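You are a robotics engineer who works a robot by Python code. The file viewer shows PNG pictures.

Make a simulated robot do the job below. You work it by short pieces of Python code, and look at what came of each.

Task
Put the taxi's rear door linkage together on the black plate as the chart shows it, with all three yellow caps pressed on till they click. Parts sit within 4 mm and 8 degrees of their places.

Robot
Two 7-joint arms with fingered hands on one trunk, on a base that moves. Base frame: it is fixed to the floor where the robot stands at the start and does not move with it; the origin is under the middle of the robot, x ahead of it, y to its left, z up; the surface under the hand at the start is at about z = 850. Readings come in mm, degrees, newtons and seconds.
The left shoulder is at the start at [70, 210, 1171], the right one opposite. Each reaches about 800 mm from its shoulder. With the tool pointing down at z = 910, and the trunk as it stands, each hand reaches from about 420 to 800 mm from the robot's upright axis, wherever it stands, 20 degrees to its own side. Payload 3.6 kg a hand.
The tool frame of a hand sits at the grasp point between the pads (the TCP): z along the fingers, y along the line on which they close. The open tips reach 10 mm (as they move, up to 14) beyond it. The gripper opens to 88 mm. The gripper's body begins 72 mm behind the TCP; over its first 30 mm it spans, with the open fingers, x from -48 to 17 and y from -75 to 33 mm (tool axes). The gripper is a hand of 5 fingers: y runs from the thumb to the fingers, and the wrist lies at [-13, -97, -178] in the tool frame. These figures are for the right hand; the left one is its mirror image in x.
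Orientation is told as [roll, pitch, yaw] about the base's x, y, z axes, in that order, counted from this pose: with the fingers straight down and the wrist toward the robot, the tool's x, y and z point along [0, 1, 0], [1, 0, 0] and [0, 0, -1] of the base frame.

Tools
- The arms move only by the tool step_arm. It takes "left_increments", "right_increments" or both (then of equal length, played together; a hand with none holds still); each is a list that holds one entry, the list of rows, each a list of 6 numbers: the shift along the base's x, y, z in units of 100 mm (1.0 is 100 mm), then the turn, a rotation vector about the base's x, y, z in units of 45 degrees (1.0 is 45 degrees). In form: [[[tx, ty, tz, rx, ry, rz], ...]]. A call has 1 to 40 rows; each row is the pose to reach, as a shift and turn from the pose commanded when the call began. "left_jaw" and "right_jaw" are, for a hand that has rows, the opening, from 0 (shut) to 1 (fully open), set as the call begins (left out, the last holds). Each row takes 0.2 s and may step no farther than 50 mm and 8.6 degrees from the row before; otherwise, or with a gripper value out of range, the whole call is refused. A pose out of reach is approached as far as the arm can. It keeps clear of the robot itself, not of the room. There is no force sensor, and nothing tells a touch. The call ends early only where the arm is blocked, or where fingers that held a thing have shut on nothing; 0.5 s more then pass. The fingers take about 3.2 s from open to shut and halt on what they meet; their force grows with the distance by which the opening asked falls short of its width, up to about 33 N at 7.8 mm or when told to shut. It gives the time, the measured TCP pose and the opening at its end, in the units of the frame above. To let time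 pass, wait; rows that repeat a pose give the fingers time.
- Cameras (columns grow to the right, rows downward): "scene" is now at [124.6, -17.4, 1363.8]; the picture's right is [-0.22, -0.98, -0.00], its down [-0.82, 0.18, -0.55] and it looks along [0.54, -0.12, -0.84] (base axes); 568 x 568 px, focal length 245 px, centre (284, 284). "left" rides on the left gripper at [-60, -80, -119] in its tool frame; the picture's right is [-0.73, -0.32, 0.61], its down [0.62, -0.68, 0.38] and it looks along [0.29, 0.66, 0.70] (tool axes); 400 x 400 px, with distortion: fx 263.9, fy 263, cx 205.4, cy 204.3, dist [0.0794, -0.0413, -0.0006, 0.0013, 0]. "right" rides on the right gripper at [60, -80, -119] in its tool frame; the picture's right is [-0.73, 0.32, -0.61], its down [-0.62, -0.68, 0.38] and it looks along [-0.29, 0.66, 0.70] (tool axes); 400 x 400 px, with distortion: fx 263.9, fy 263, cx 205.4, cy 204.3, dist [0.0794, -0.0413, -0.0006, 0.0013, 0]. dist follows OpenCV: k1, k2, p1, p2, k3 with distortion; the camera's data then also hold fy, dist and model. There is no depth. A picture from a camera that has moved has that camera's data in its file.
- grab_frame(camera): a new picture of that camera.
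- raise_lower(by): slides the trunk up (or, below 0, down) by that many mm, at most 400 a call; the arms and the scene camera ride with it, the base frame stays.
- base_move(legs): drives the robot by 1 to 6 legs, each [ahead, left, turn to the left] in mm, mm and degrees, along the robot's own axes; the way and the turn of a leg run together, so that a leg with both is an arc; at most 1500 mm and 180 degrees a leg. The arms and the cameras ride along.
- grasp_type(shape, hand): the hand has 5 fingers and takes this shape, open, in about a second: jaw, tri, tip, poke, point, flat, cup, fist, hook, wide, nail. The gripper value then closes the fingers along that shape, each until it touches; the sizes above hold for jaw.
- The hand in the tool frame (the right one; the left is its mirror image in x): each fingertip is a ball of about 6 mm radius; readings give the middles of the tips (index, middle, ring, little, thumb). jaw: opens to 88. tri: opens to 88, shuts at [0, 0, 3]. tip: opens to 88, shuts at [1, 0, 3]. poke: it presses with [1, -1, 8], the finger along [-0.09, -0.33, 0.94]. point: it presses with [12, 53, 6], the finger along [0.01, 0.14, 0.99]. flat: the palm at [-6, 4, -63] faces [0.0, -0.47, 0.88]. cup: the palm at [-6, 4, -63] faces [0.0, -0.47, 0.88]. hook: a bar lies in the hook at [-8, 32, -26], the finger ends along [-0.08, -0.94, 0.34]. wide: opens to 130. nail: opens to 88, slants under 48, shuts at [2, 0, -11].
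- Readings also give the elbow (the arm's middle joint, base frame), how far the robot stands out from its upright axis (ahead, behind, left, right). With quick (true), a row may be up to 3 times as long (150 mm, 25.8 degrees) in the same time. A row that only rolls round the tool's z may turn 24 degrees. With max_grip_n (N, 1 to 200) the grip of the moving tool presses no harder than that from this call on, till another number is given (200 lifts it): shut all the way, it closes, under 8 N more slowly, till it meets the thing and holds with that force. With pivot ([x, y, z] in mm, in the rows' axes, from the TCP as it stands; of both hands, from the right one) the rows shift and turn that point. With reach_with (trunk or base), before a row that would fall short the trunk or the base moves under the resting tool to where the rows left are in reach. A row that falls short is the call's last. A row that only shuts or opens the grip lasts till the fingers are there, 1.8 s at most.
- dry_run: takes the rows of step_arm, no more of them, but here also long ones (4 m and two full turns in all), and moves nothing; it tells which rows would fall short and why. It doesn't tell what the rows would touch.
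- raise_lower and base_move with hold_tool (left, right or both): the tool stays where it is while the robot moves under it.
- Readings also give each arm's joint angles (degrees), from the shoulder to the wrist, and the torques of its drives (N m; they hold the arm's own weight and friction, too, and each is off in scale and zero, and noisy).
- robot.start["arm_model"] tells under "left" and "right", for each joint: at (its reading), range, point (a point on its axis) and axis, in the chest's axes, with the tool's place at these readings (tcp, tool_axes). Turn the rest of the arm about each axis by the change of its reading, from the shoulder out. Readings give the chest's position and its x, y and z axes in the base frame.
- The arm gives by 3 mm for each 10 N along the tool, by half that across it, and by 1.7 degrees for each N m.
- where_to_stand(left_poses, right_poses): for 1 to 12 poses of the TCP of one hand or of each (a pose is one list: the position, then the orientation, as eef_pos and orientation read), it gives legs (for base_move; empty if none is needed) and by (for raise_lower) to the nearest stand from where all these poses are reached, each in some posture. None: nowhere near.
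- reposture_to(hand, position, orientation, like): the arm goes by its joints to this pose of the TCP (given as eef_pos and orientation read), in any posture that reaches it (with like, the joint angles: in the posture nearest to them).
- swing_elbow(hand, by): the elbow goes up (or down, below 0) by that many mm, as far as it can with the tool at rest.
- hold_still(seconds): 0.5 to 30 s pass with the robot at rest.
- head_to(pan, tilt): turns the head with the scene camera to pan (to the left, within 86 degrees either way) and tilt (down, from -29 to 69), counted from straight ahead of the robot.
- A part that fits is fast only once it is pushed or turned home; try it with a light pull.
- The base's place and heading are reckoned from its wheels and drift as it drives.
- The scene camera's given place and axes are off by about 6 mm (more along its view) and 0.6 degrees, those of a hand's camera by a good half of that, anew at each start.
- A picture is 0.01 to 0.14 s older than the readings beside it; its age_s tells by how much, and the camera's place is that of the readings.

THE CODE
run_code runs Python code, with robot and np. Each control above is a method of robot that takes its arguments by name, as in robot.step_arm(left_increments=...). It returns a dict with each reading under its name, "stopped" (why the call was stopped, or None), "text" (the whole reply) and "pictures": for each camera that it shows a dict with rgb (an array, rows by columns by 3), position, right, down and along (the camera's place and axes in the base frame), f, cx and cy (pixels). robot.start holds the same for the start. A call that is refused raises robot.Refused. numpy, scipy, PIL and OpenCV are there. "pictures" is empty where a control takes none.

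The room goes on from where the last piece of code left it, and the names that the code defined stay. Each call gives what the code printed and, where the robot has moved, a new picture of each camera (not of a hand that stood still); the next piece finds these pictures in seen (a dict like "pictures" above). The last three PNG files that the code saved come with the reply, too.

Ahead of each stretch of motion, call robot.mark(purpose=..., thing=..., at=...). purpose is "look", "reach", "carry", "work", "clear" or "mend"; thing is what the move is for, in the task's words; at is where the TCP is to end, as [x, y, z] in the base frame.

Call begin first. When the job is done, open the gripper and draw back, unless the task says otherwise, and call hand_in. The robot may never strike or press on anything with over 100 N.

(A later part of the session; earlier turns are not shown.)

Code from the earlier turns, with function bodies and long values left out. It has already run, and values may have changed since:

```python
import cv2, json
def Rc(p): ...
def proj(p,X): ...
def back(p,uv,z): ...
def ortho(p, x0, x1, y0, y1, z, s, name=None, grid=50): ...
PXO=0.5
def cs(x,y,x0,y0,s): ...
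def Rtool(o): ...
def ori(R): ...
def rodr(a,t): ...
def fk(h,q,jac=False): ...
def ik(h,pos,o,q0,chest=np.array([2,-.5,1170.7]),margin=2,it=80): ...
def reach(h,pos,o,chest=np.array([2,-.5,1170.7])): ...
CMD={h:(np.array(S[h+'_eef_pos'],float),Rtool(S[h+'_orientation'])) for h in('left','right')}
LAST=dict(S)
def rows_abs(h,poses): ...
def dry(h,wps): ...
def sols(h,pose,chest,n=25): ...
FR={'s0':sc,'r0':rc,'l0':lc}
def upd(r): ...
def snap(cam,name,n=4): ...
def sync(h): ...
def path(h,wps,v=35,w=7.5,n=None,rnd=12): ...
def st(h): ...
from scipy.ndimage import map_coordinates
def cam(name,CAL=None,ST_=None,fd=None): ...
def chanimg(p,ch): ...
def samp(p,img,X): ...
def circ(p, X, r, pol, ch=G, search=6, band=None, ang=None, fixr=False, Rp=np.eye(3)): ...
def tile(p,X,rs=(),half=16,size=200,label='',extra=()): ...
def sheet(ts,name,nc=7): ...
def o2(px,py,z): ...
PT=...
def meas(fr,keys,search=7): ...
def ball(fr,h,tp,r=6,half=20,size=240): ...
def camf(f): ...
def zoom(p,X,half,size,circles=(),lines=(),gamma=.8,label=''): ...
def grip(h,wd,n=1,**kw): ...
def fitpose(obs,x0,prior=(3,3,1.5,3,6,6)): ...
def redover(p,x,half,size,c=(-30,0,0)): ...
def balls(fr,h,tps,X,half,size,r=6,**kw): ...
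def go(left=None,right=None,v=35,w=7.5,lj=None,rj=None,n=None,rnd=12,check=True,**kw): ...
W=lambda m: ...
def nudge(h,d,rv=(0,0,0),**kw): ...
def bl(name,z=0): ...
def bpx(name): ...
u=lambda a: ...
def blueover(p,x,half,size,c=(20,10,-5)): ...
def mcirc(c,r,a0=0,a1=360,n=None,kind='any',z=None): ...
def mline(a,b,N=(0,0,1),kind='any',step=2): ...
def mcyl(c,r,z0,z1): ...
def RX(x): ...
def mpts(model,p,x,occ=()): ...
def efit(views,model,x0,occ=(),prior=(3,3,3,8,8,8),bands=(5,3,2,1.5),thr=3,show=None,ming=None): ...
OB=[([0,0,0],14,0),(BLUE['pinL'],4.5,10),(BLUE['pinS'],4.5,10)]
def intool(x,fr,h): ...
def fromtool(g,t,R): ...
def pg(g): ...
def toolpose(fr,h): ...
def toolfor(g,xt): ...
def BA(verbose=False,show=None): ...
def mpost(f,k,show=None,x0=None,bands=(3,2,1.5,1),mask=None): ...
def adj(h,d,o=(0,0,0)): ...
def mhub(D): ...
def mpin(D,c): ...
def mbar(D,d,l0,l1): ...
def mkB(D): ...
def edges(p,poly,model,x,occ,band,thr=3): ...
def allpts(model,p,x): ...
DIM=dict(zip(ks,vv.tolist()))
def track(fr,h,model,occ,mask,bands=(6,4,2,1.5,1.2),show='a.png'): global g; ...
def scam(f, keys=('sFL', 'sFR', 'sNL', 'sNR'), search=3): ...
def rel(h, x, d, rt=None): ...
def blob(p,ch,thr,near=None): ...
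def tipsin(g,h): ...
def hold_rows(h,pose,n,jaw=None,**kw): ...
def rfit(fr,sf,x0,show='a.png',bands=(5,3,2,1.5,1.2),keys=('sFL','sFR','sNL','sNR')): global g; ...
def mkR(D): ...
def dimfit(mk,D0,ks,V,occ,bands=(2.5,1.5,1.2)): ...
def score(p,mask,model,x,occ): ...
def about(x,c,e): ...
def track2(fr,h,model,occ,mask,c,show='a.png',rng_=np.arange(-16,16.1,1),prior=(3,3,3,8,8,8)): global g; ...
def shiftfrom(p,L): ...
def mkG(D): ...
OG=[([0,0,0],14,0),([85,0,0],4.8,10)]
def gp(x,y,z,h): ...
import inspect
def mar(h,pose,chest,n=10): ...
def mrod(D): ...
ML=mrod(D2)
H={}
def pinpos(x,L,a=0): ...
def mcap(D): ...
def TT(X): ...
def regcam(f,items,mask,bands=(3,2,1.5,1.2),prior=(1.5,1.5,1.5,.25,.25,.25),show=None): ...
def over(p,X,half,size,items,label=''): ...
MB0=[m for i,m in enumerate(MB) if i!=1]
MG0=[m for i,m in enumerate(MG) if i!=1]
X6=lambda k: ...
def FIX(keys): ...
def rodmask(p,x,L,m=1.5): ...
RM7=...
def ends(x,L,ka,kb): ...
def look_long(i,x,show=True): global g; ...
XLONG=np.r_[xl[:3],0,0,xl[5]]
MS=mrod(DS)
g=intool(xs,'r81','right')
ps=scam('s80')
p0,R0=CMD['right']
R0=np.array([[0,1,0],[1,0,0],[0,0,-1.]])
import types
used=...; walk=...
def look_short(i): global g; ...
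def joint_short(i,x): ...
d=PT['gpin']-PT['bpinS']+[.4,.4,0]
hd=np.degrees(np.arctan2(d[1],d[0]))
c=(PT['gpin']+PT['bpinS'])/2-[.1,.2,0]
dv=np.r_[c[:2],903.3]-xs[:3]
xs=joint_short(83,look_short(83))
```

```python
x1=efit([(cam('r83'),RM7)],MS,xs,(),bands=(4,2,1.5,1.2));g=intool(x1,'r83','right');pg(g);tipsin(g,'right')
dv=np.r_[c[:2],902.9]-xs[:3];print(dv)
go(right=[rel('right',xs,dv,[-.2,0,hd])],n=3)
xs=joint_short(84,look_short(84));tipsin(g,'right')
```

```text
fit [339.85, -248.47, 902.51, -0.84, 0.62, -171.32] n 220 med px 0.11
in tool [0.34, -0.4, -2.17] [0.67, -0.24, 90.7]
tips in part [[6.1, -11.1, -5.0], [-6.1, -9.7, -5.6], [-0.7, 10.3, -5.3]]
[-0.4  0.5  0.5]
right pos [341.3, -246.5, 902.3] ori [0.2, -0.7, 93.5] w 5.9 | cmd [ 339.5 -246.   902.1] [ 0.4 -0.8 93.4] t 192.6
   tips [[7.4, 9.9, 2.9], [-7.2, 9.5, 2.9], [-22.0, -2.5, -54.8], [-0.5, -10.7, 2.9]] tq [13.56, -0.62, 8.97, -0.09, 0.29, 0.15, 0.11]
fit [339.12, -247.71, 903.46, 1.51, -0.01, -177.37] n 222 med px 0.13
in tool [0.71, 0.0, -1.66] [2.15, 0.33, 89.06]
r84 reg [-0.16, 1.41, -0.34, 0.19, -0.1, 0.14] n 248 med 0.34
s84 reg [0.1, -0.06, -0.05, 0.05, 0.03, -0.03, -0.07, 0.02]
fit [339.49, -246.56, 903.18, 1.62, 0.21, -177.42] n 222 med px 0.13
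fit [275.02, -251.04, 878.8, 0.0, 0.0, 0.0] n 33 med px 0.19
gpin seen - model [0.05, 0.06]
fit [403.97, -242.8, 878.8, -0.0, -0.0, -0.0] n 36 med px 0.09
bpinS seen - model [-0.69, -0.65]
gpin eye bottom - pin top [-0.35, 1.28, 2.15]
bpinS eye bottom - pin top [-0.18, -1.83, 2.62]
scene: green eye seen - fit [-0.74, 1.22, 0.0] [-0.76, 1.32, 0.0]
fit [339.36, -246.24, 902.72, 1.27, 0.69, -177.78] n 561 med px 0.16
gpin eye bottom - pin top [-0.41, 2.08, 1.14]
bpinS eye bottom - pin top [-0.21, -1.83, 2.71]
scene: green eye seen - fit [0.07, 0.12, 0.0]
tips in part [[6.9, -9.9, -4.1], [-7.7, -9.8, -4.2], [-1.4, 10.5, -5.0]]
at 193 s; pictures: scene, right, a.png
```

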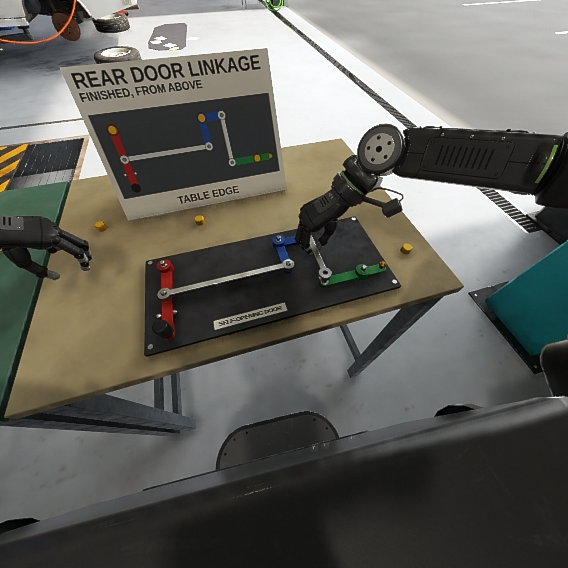

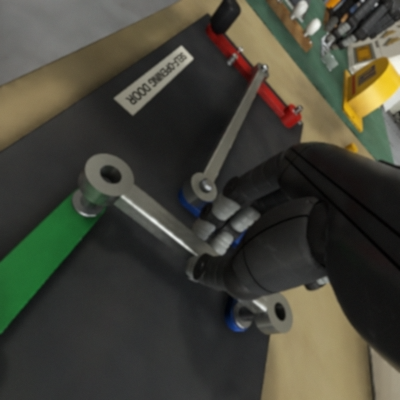

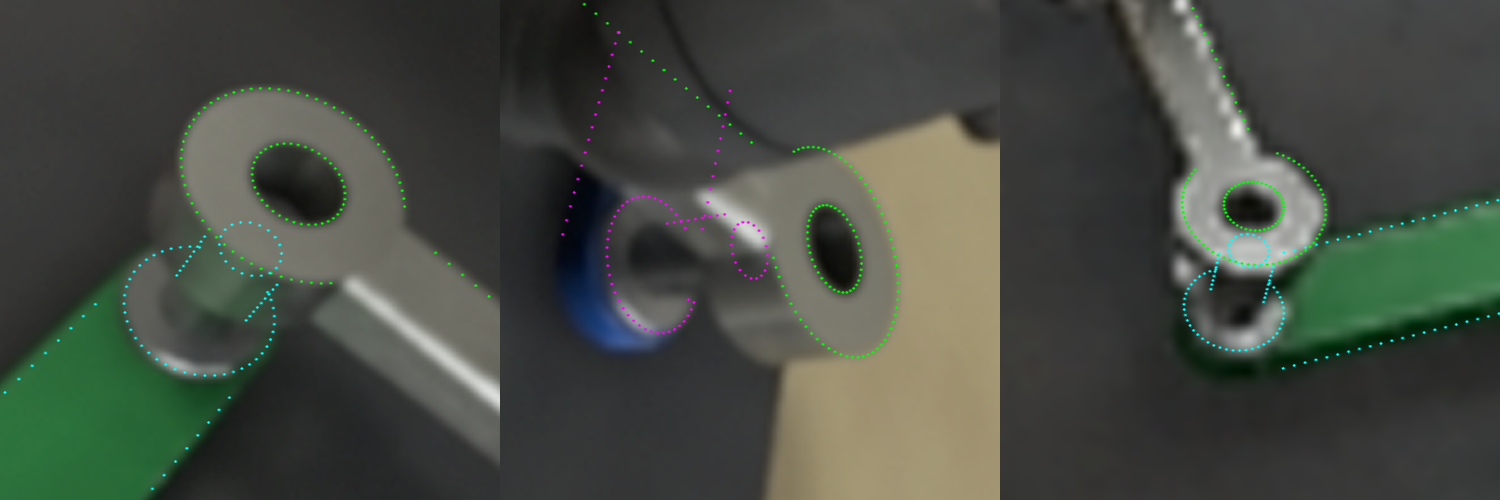

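```python
rt=[.5,.4,xs[5]+1.45]
go(right=[rel('right',xs,[.1,-.4,-.3],rt),rel('right',xs,[.1,-.4,-3.2],rt)],v=1.5,w=.7,rnd=0)
xs=joint_short(85,look_short(85));tipsin(g,'right')
```

```text
right pos [341.7, -245.8, 897.7] ori [0.7, -1.4, 94.8] w 5.9 | cmd [ 339.6 -246.4  898.9] [ 0.6 -1.6 94.8] t 194.4
   tips [[7.4, 9.9, 2.9], [-7.2, 9.5, 2.9], [-20.8, -2.7, -55.1], [-0.5, -10.7, 2.9]] tq [12.98, -0.37, 8.88, 0.25, 0.21, 0.12, 0.05]
fit [338.63, -247.35, 898.53, 0.71, 1.52, -175.97] n 221 med px 0.11
in tool [0.85, -0.08, -1.77] [2.06, 2.23, 89.29]
r85 reg [0.22, 1.0, 0.6, 0.23, -0.16, 0.07] n 236 med 0.39
s85 reg [0.1, -0.07, -0.04, 0.05, 0.04, -0.02, -0.1, 0.01]
fit [339.55, -246.64, 899.22, 0.79, 1.74, -176.12] n 221 med px 0.11
fit [275.23, -250.94, 878.8, 0.0, 0.0, 0.0] n 26 med px 0.15
gpin seen - model [0.26, 0.16]
fit [403.75, -242.83, 878.8, -0.0, -0.0, 0.0] n 36 med px 0.24
bpinS seen - model [-0.91, -0.67]
gpin eye bottom - pin top [0.13, -0.07, -3.55]
bpinS eye bottom - pin top [0.08, -0.23, 0.41]
scene: green eye seen - fit [-0.36, 1.22, 0.0] [-0.51, 0.96, 0.0]
fit [339.46, -246.4, 898.89, 0.58, 2.09, -176.39] n 560 med px 0.12
gpin eye bottom - pin top [0.1, 0.53, -4.28]
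bpinS eye bottom - pin top [0.06, -0.26, 0.47]
scene: green eye seen - fit [0.21, 0.4, 0.0]
tips in part [[6.8, -10.0, -4.0], [-7.7, -9.9, -4.6], [-1.3, 10.4, -5.1]]
at 194 s; pictures: scene, right, a.png
```

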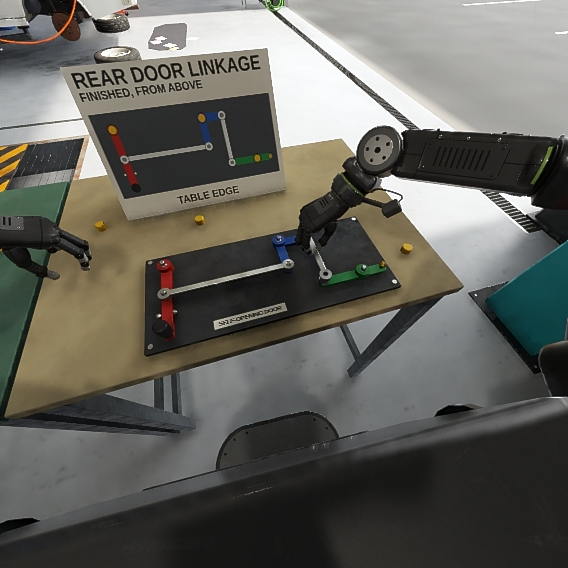

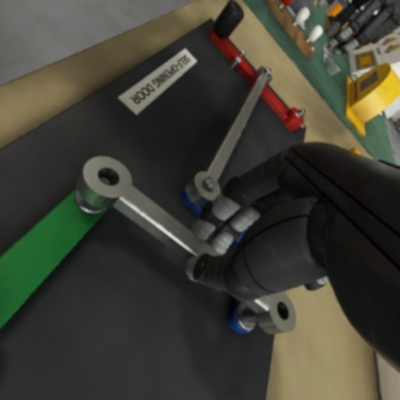

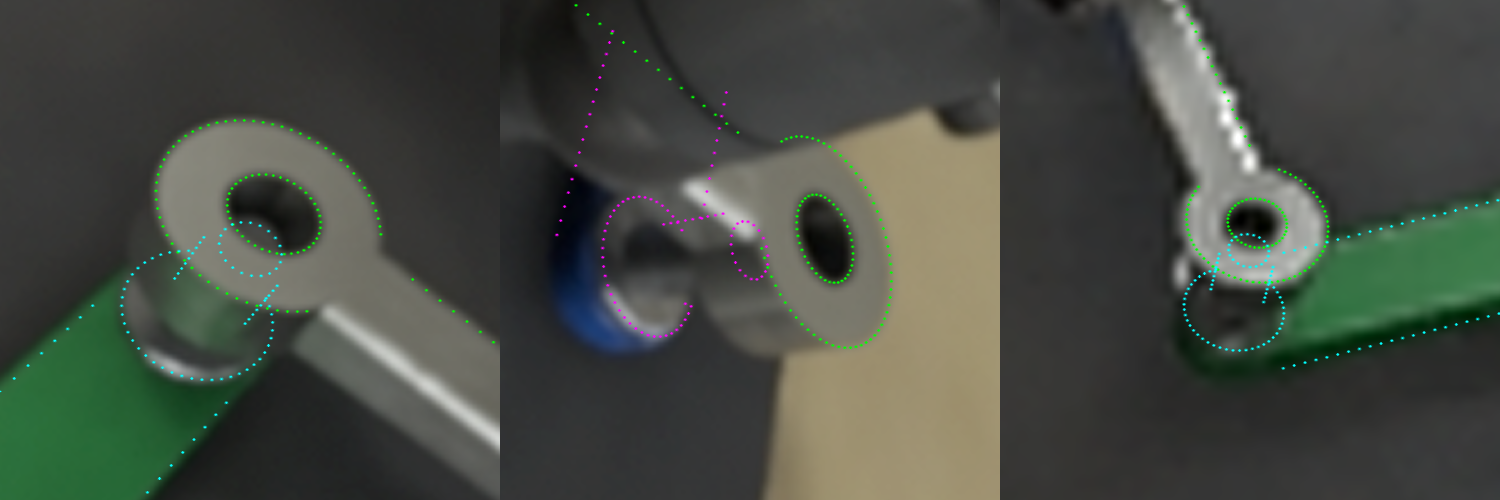

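```python
rt=[.4,1.2,xs[5]+.1]
go(right=[rel('right',xs,[-.9,-.3,0]),rel('right',xs,[-.9,-.3,-2.5],rt)],v=1.2,w=.6,rnd=0)
xs=joint_short(86,look_short(86));tipsin(g,'right')
```

```text
right pos [341.6, -248.0, 894.3] ori [1.8, -1.7, 95.0] w 5.9 | cmd [ 338.7 -246.7  896.4] [ 1.5 -1.8 94.9] t 195.7
   tips [[7.4, 9.9, 2.9], [-6.8, 8.5, 2.8], [-20.8, -2.7, -55.1], [-0.5, -10.7, 2.9]] tq [12.74, -0.91, 8.71, -0.18, 0.15, 0.11, 0.07]
fit [338.43, -248.41, 896.75, -0.1, 3.68, -176.39] n 221 med px 0.11
in tool [1.32, -0.04, -1.65] [1.43, 5.39, 88.82]
r86 reg [0.43, -0.68, 0.49, 0.04, -0.02, -0.12] n 213 med 0.36
s86 reg [0.07, -0.05, -0.03, 0.03, 0.03, -0.02, -0.07, 0.02]
fit [338.92, -249.17, 897.2, -0.12, 3.63, -176.51] n 221 med px 0.11
fit [274.97, -251.1, 878.8, 0.0, 0.0, 0.0] n 6 med px 0.00
gpin seen - model [0.0, 0.0]
fit [404.66, -242.06, 878.8, -0.0, -0.0, 0.0] n 27 med px 0.10
bpinS seen - model [-0.01, 0.09]
gpin eye bottom - pin top [-0.04, -1.94, -7.69]
bpinS eye bottom - pin top [-0.24, -3.0, 0.53]
scene: green eye seen - fit [-1.23, 2.81, 0.0] [-1.18, 2.5, 0.0]
fit [338.61, -248.59, 896.4, -0.65, 4.57, -177.23] n 561 med px 0.21
gpin eye bottom - pin top [-0.13, -0.44, -9.54]
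bpinS eye bottom - pin top [-0.39, -3.13, 0.82]
scene: green eye seen - fit [0.24, 0.75, 0.0]
tips in part [[6.7, -9.9, -3.7], [-7.5, -8.8, -5.0], [-1.6, 10.5, -5.0]]
at 196 s; pictures: scene, a.png
```

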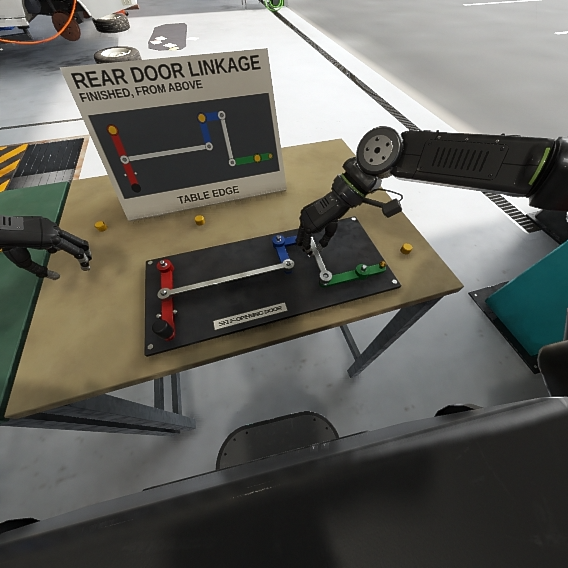

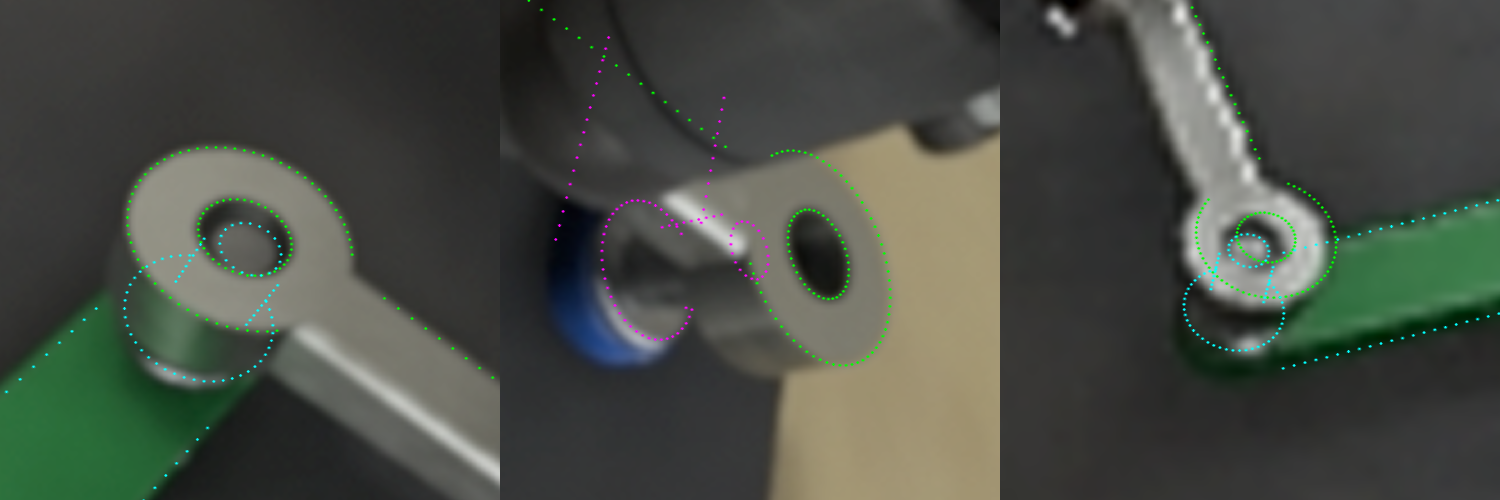

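```python
def cr(f,x0,y0,w,s=500,gam=.6): return cv2.resize((255*(FR[f]['rgb'][y0:y0+w,x0:x0+w]/255.)**gam).astype(np.uint8),(s,s),interpolation=cv2.INTER_CUBIC)
sheet([cr(f,210,270,100) for f in('r82','r84','r85','r86')]+[cr(f,60,140,100) for f in('r82','r84','r85','r86')],'a.png',4)
sheet([cr('r85',0,0,400,800),cr('r86',0,0,400,800)],'b.png',2)
sheet([cr(f,270,215,80,500,.8) for f in('s80','s84','s85','s86')],'c.png',4)
```

```text
at 196 s; pictures: a.png, b.png, c.png
```

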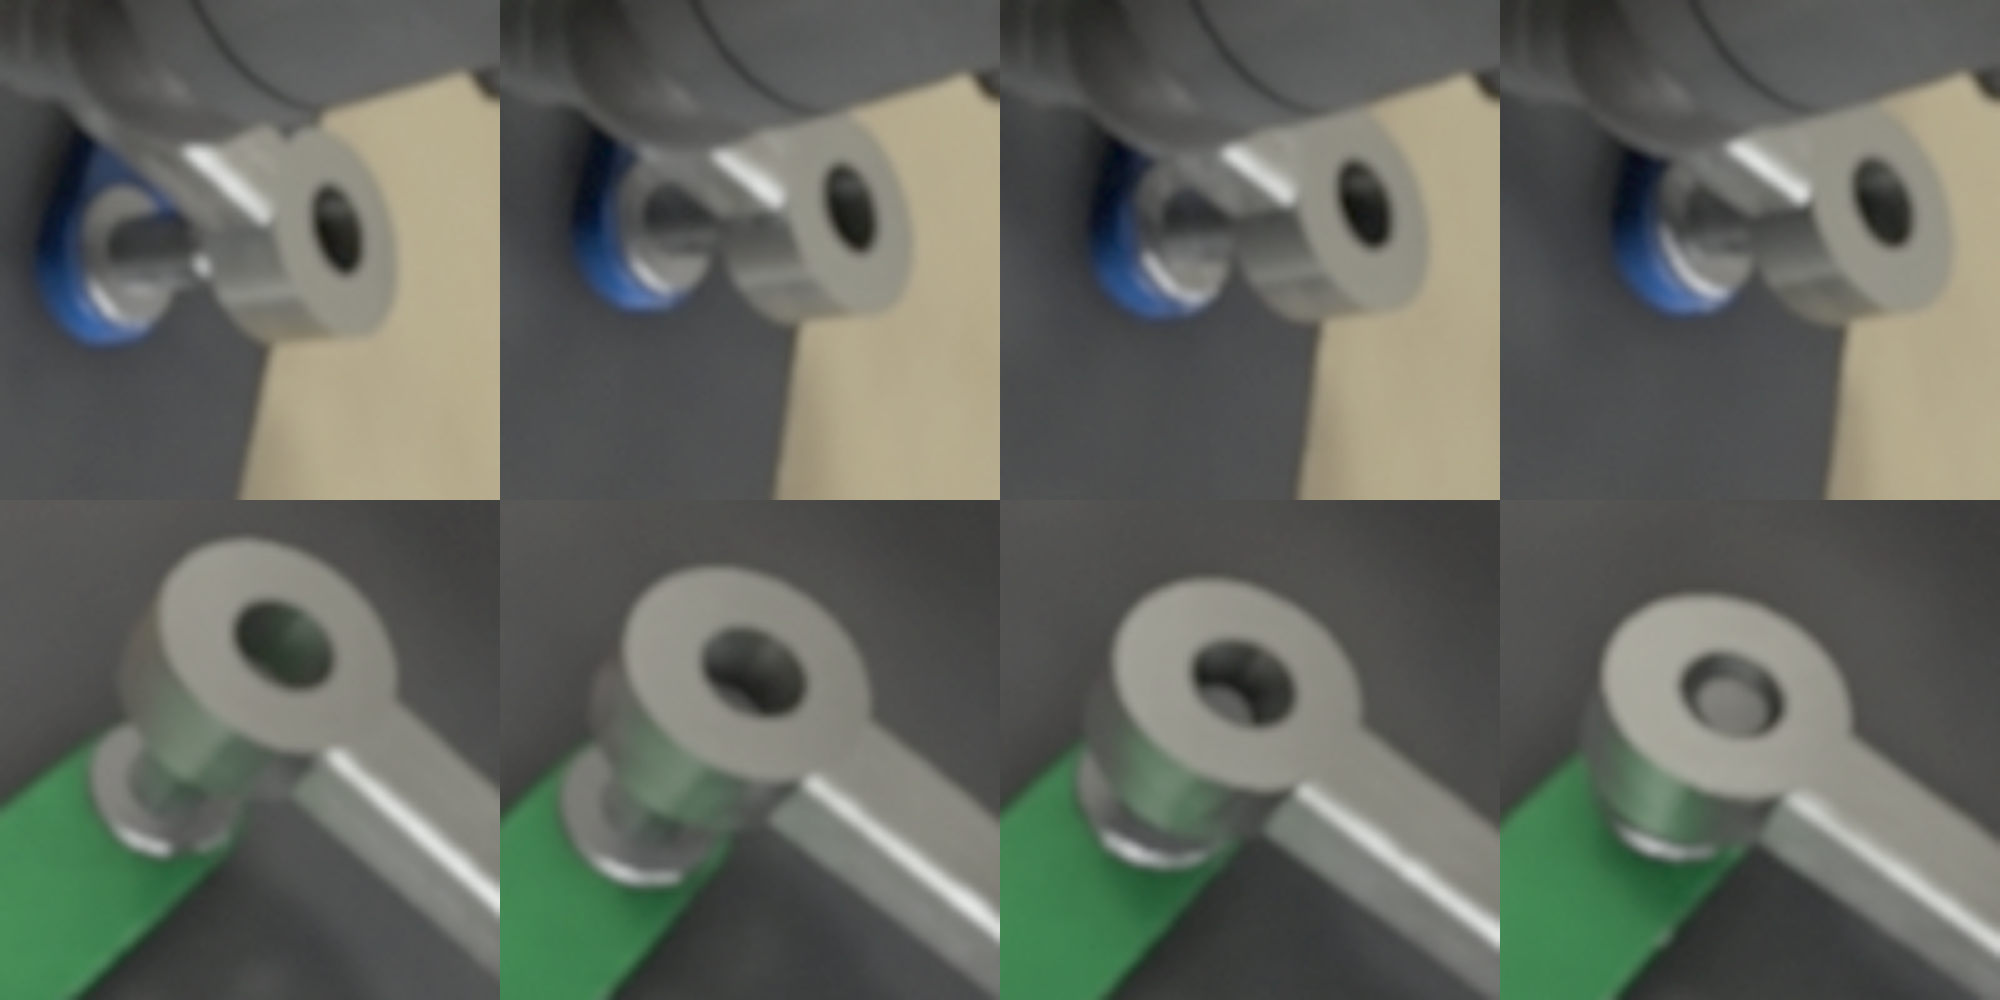

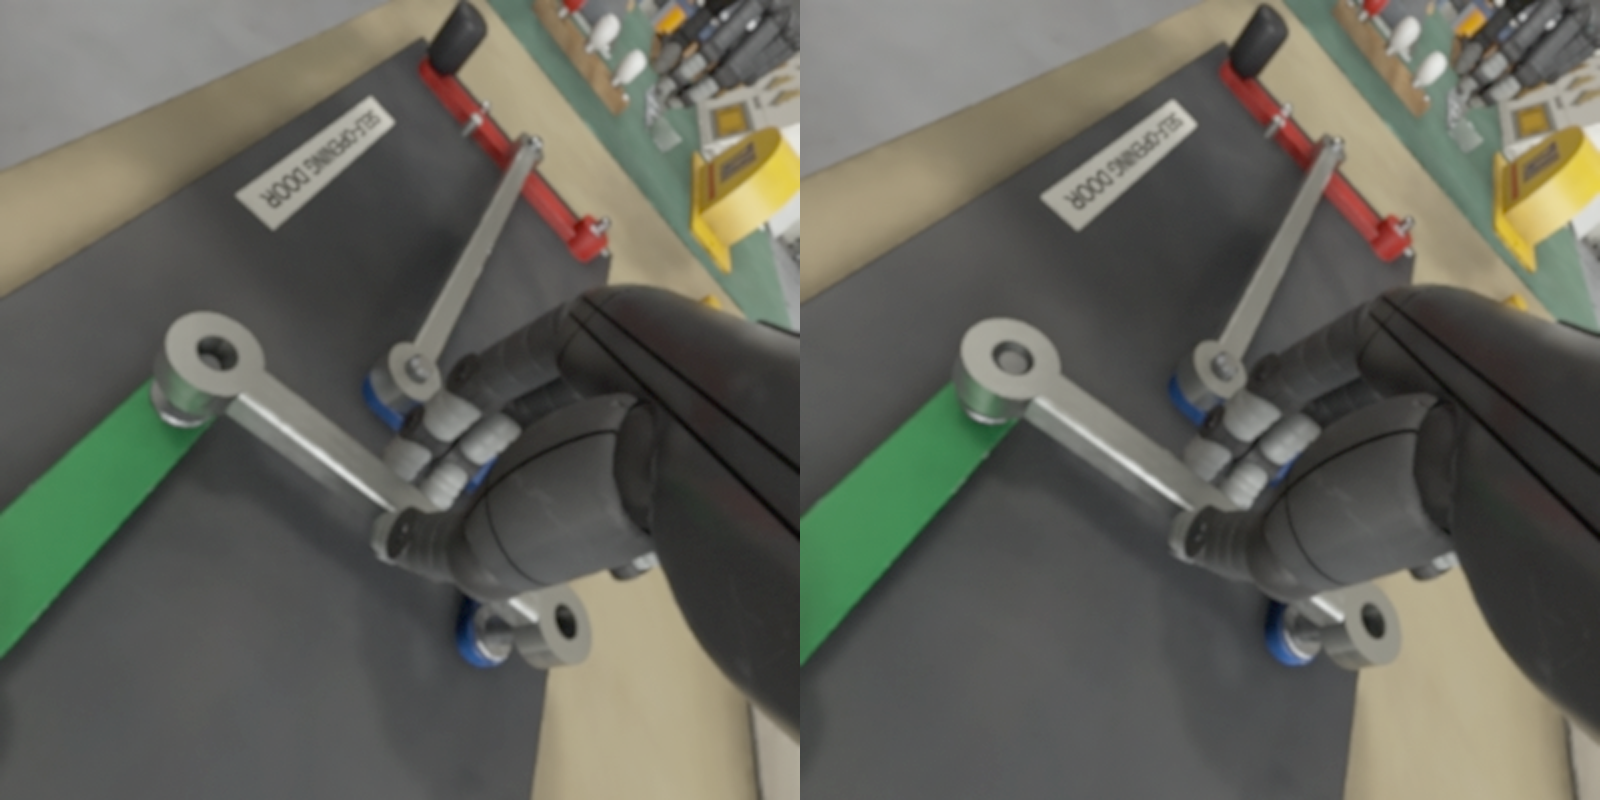

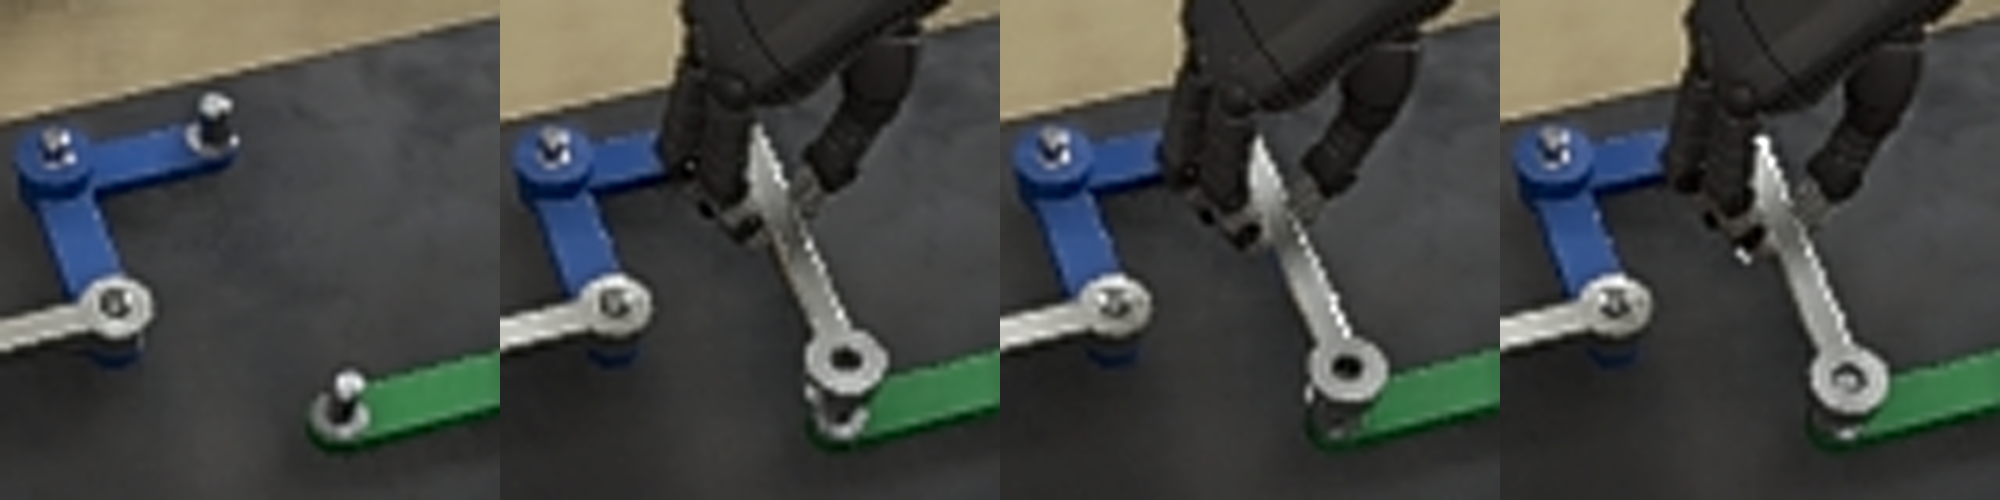

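```python
def orth(p,c_,z,half=18,st=.25):
    a=np.arange(-half,half+1e-6,st);XX,YY=np.meshgrid(a,a,indexing='ij');Pw=np.c_[c_[0]+XX.ravel(),c_[1]+YY.ravel(),z+0*XX.ravel()];uv=proj(p,Pw)-PXO
    return np.stack([map_coordinates(p['rgb'][...,k].astype(float),[uv[:,1],uv[:,0]],order=3).reshape(XX.shape) for k in range(3)],-1),XX,YY
p82=camf('r82');mk=RM7+rodmask(p82,np.array([340.58,-247.89,908.78,1.26,-1.55,-174.6]),130,1)
y82=efit([(p82,mk)],mpin(DIM,[0,0,0]),np.r_[PT['bpinS'][:2],878.8,0,0,0],[([0,0,0],4.8,10)],prior=(1,1,.01,.01,.01,.01),bands=(3,2,1.5,1.2))
I0,XX,YY=orth(p82,y82[:2],868.5)
ang=np.degrees(np.arctan2(YY,XX))%360;rr=np.hypot(XX,YY);m=(rr>7.5)&(rr<16)&(ang>185)&(ang<310)
ts=[];RODF={'r83':[339.85,-248.47,902.51,-.84,.62,-171.32],'r84':[339.12,-247.71,903.46,1.51,0,-177.37],'r85':[338.63,-247.35,898.53,.71,1.52,-175.97],'r86':[338.43,-248.41,896.75,-.1,3.68,-176.39]}
def bluepin(f):
    p=cam(f)
    def cost(d_):
        I=orth(p,y82[:2]+d_,868.5)[0][m];J=I0[m];I=I-I.mean(0);J=J-J.mean(0);return -(I*J).sum()/np.sqrt((I*I).sum()*(J*J).sum())
    from scipy.optimize import minimize
    d0=min([np.array([a,b]) for a in np.arange(-4,4.1,1) for b in np.arange(-5,3.1,1)],key=cost)
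    s=minimize(cost,d0,method='Nelder-Mead',options=dict(xatol=.03,fatol=1e-4,initial_simplex=[d0,d0+[.5,0],d0+[0,.5]]));return np.r_[y82[:2]+s.x,888.8],-s.fun
for f,x_ in RODF.items():
    x_=np.array(x_);p=cam(f);pin,cc=bluepin(f);e=x_[:3]+RX(x_)@[-65,0,0];eb=x_[:3]+RX(x_)@[-65,0,-12]
    e2=back(p,proj(p,e),900.8)+RX(x_)@[0,0,-12]
    print(f,'pin',pin.round(2).tolist(),'cc %.3f'%cc,'eye-pin',(eb-pin).round(2).tolist(),'if touching',(e2-pin).round(2).tolist())
    ts.append(over(p,pin,50,500,[(MS,x_,()),(mpin(DIM,[0,0,0]),np.r_[pin[:2],878.8,0,0,0],())],f))
ts=[over(p82,np.r_[y82[:2],888.8],50,500,[(mpin(DIM,[0,0,0]),y82,())],'r82')]+ts
sheet(ts,'a.png',3)
```

```text
fit [404.27, -242.67, 878.8, 0.0, -0.0, 0.0] n 53 med px 0.21
r83 pin [403.14, -243.67, 888.8] cc 0.990 eye-pin [1.06, 5.2, 2.42] if touching [3.53, 7.4, 0.0]
r84 pin [403.63, -243.65, 888.8] cc 0.985 eye-pin [0.44, -1.39, 2.66] if touching [3.19, 0.66, 0.0]
r85 pin [401.49, -243.66, 888.8] cc 0.978 eye-pin [2.28, 0.75, -0.54] if touching [1.72, 0.3, 0.01]
r86 pin [403.15, -243.09, 888.8] cc 0.975 eye-pin [0.78, -1.17, 0.15] if touching [0.91, -1.07, 0.02]
at 196 s; pictures: a.png
```

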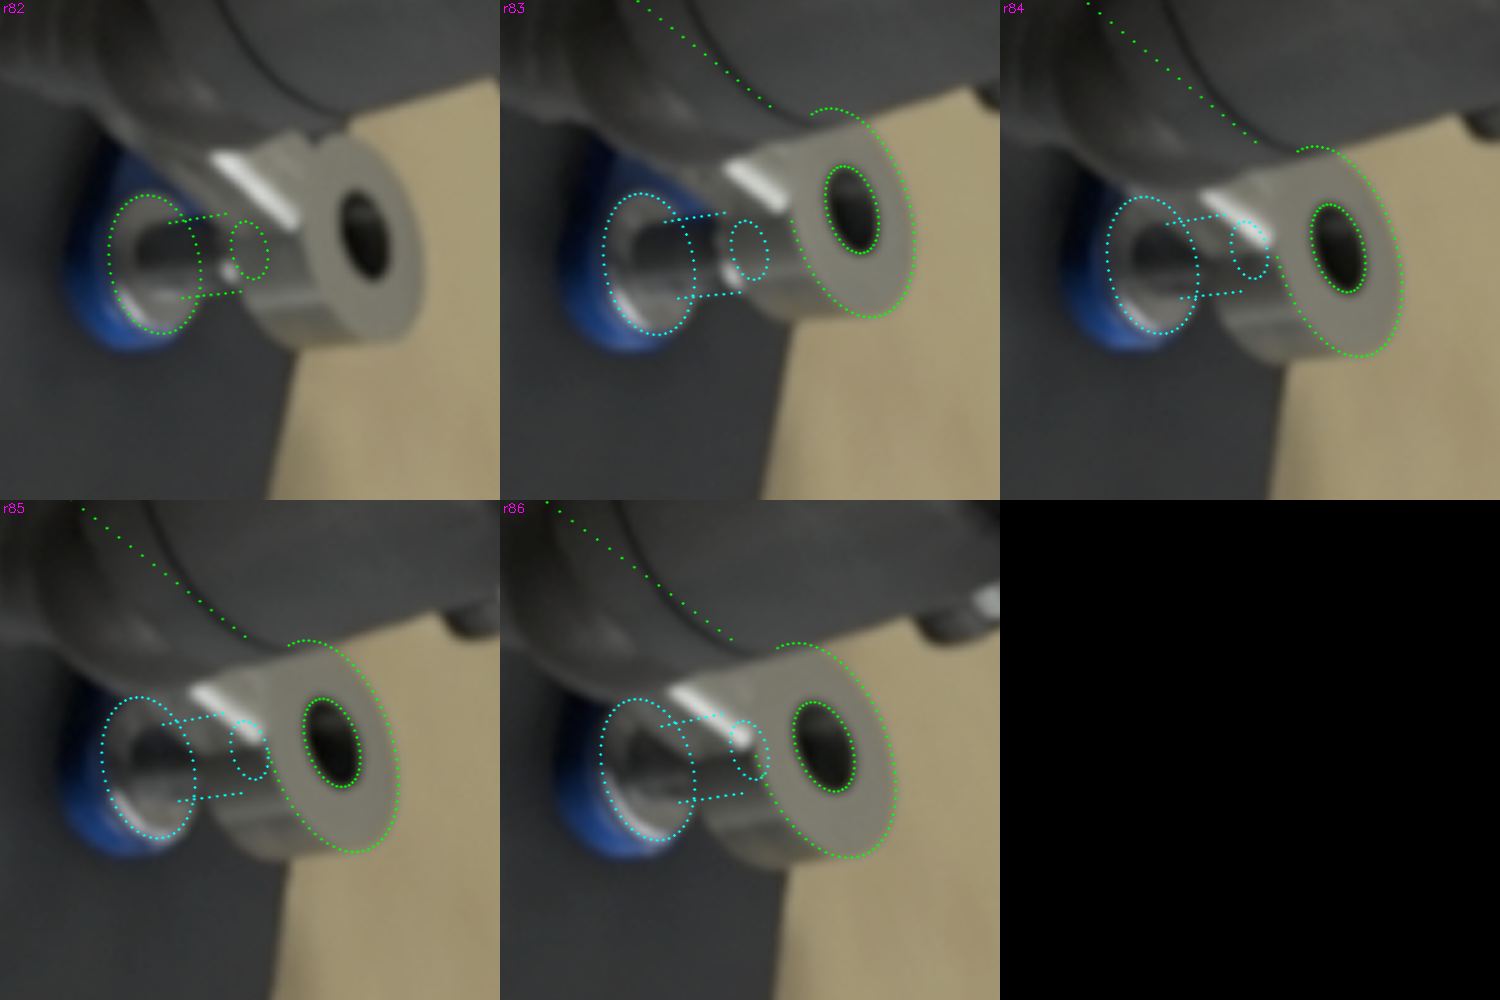

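```python
robot.mark(purpose="work",thing="short rod",at=[338.5,-246.5,881])
go(right=[rel('right',xs,[-1.1,.55,2.6],[xs[3]+.4,xs[4]-2.4,xs[5]+.48])],n=4)
def look2(i):
    global g
    f='%d'%i
    for c_ in('right','scene'): snap(c_,c_[0]+f)
    p=cam('r'+f);x0=fromtool(g,*toolpose('r'+f,'right'))
    x0=max([about(x0,np.zeros(3),[0,a,b]) for a in np.arange(-6,6.1,1) for b in np.arange(-3,3.1,1.5)],key=lambda x:score(p,RM7,MS,x,()))
    x_=efit([(p,RM7)],MS,x0,(),prior=(2,2,2,2,5,5),bands=(4,3,2,1.5,1.2));g=intool(x_,'r'+f,'right');pg(g)
    pin,cc=bluepin('r'+f);e=x_[:3]+RX(x_)@[-65,0,0];eb=x_[:3]+RX(x_)@[-65,0,-12];e2=back(p,proj(p,e),900.8)+RX(x_)@[0,0,-12]
    print('pin',pin.round(2).tolist(),'cc %.3f'%cc,'eye-pin',(eb-pin).round(2).tolist(),'if touching',(e2-pin).round(2).tolist());ends(x_,130,'gpin','bpinS')
    sheet([over(p,pin,50,500,[(MS,x_,()),(mpin(DIM,[0,0,0]),np.r_[pin[:2],878.8,0,0,0],())],f),over(p,PT['gpin'],50,500,[(MS,x_,())]),cr('s'+f,270,215,80,500,.8)],'a.png',3);return x_
xs=look2(87)
```

```text
right pos [339.5, -248.3, 897.5] ori [3.8, -1.5, 95.4] w 5.9 | cmd [ 337.6 -246.2  899. ] [ 3.9 -1.4 95.3] t 196.7
   tips [[7.4, 9.9, 2.9], [-6.8, 8.5, 2.8], [-20.8, -2.7, -55.1], [1.6, -10.1, 2.8]] tq [13.8, -1.27, 8.71, 0.12, 0.35, 0.01, 0.15]
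fit [336.93, -246.84, 899.71, 0.51, 0.86, -176.41] n 223 med px 0.11
in tool [1.22, -0.05, -1.63] [1.75, 4.73, 88.17]
pin [402.88, -241.81, 888.8] cc 0.984 eye-pin [-0.9, -1.06, -0.11] if touching [-1.0, -1.15, 0.0]
gpin eye bottom - pin top [-2.72, 0.1, -2.07]
bpinS eye bottom - pin top [-2.68, -0.72, -0.11]
at 197 s; pictures: scene, a.png
```

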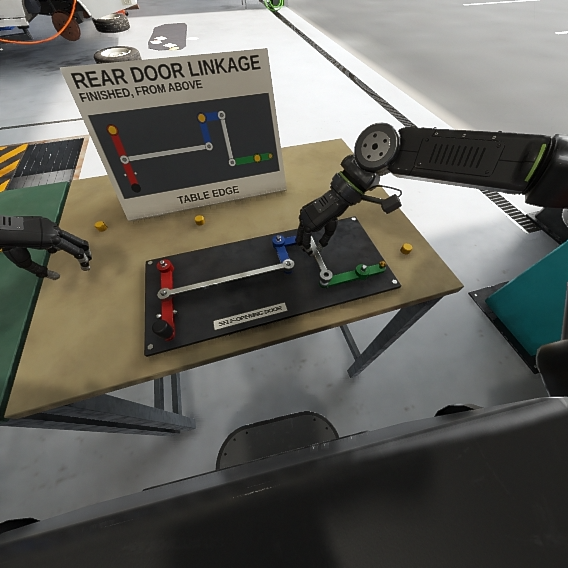

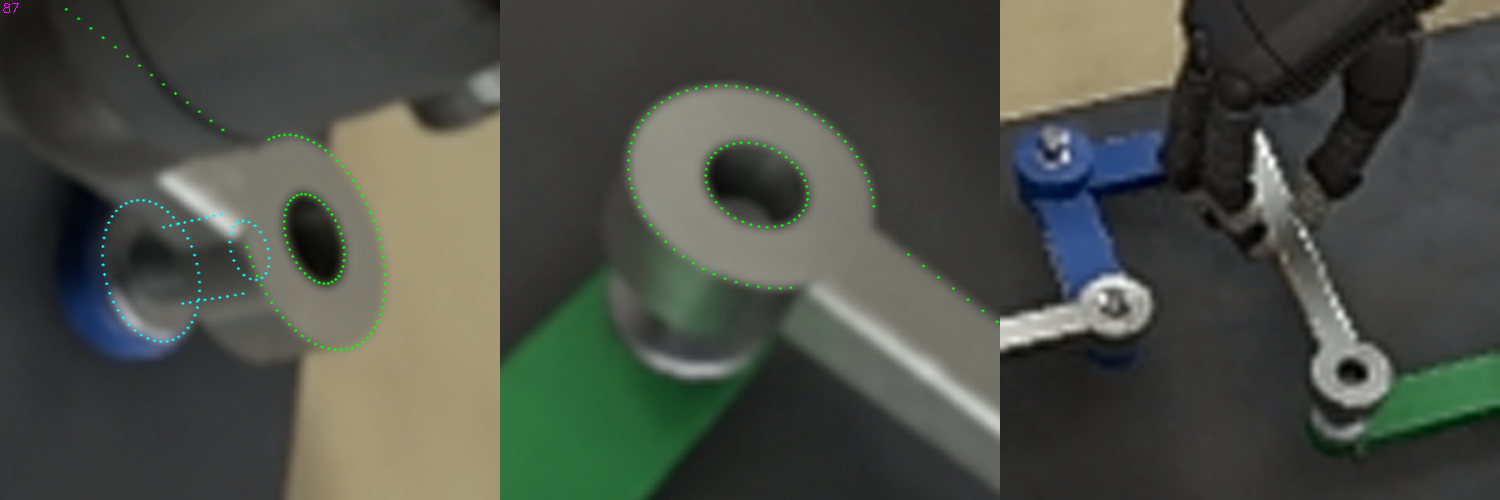

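```python
go(right=[rel('right',xs,[.35,.2,-.2],[xs[3],xs[4],xs[5]+.2]),rel('right',xs,[.35,.2,-2.5],[xs[3],xs[4]-.4,xs[5]+.2])],n=4,rnd=0,v=1,w=.3)
xs=look2(88)
```

```text
right pos [340.3, -246.4, 896.4] ori [4.2, -1.4, 95.4] w 5.8 | cmd [ 337.9 -246.   896.5] [ 4.3 -1.5 95.5] t 197.6
   tips [[7.4, 9.9, 2.9], [-6.8, 8.5, 2.8], [-20.8, -2.7, -55.1], [-0.8, -10.3, 3.1]] tq [12.81, -1.4, 8.52, 0.06, 0.3, 0.04, 0.08]
fit [338.31, -247.31, 897.72, 0.25, 1.4, -176.25] n 222 med px 0.10
in tool [1.08, -0.09, -1.67] [1.67, 5.7, 88.39]
pin [403.69, -242.98, 888.8] cc 0.988 eye-pin [-0.24, -0.11, -1.48] if touching [-1.61, -1.3, 0.0]
gpin eye bottom - pin top [-1.2, -0.5, -4.67]
bpinS eye bottom - pin top [-1.22, -0.94, -1.48]
at 198 s; pictures: scene, a.png
```

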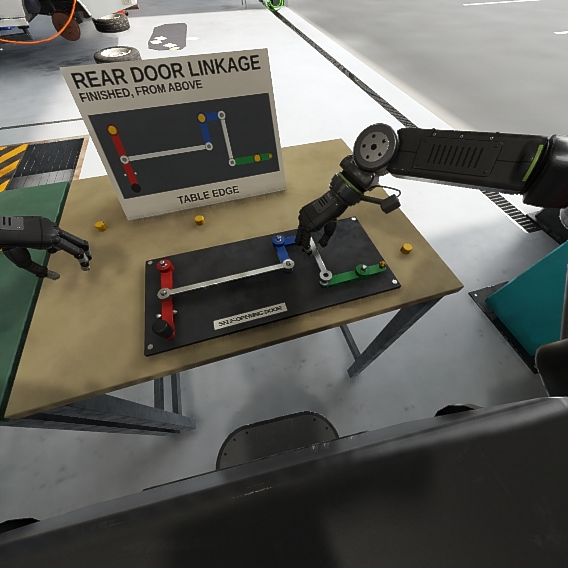

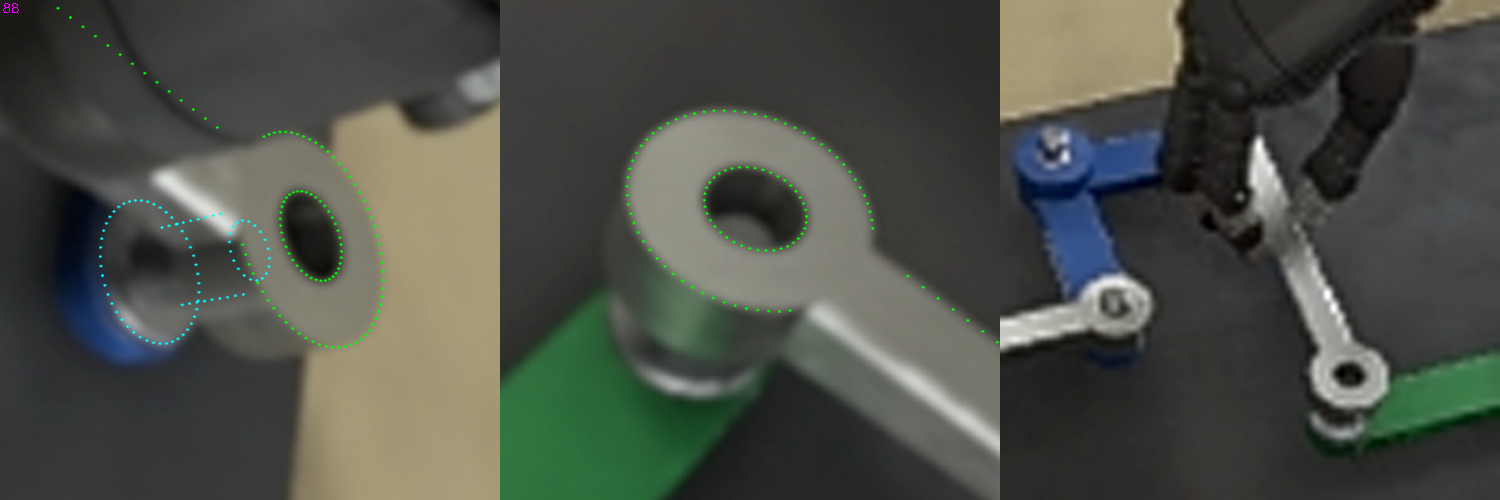

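```python
w_=[([.5,0,-.3],-.3,0),([.5,.3,-.7],-.6,.3),([.1,.3,-1.1],-.8,.3),([.2,0,-1.6],-1,0)]
go(right=[rel('right',xs,d_,[xs[3],xs[4]+a_,xs[5]+b_]) for d_,a_,b_ in w_],n=7,rnd=0,v=1,w=.5)
xs=look2(89)
```

```text
right pos [339.0, -247.3, 893.2] ori [5.1, -1.3, 95.5] w 7.3 | cmd [ 338.1 -246.   894.9] [ 5.3 -1.5 95.5] t 199.2
   tips [[7.6, 10.5, 2.4], [-8.5, 8.6, 2.4], [-20.8, -2.7, -55.1], [-0.8, -10.3, 3.1]] tq [13.93, -1.35, 8.14, 0.44, 0.27, 0.03, 0.14]
fit [337.83, -247.26, 894.86, -0.89, -3.15, -176.44] n 224 med px 0.14
in tool [0.44, 0.05, -1.78] [0.13, 2.03, 87.96]
pin [402.11, -243.5, 888.8] cc 0.980 eye-pin [-0.17, 0.43, -9.49] if touching [-8.41, -6.72, 0.02]
gpin eye bottom - pin top [-2.58, -0.04, -2.35]
bpinS eye bottom - pin top [-2.73, -0.92, -9.49]
at 199 s; pictures: scene, a.png
```

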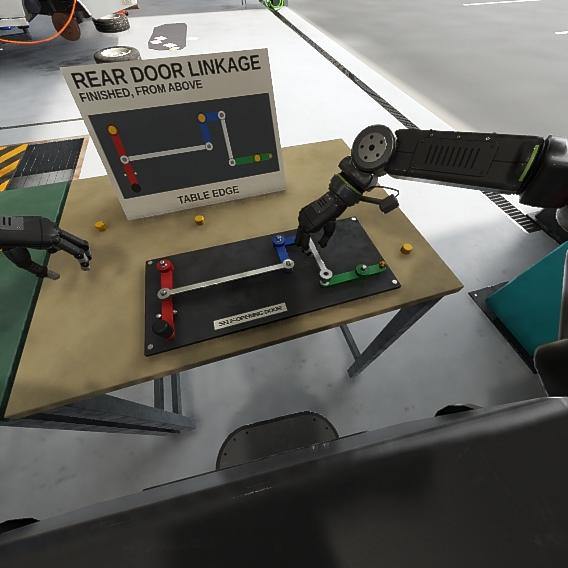

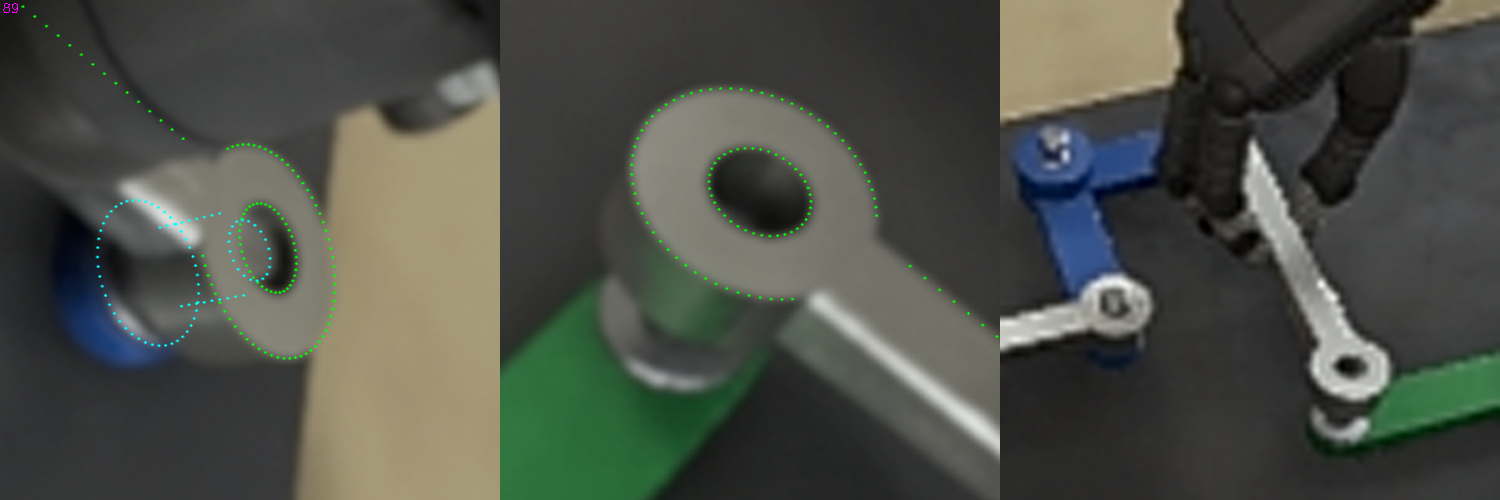

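```python
go(right=[rel('right',xs,[0,0,-3.3],[xs[3]+.3,xs[4]+2.7,xs[5]])],n=5)
xs=look2(90)
```

```text
right pos [340.3, -246.6, 891.5] ori [3.0, -0.9, 95.6] w 7.3 | cmd [ 338.1 -246.   891.6] [ 2.7 -1.1 95.5] t 200.7
   tips [[7.2, 10.6, 2.3], [-8.5, 8.6, 2.4], [-20.8, -2.7, -55.1], [-0.8, -10.3, 3.1]] tq [13.25, -0.31, 9.22, -0.06, 0.26, 0.21, 0.05]
fit [339.89, -246.39, 892.42, -0.79, -4.17, -176.38] n 223 med px 0.21
in tool [0.49, 0.24, -1.68] [0.14, -1.18, 87.86]
pin [404.43, -242.67, 888.8] cc 0.932 eye-pin [-0.73, 0.48, -13.08] if touching [-12.59, -9.45, 0.03]
gpin eye bottom - pin top [-0.66, 0.72, -3.62]
bpinS eye bottom - pin top [-0.96, -0.04, -13.08]
at 201 s; pictures: scene, right, a.png
```

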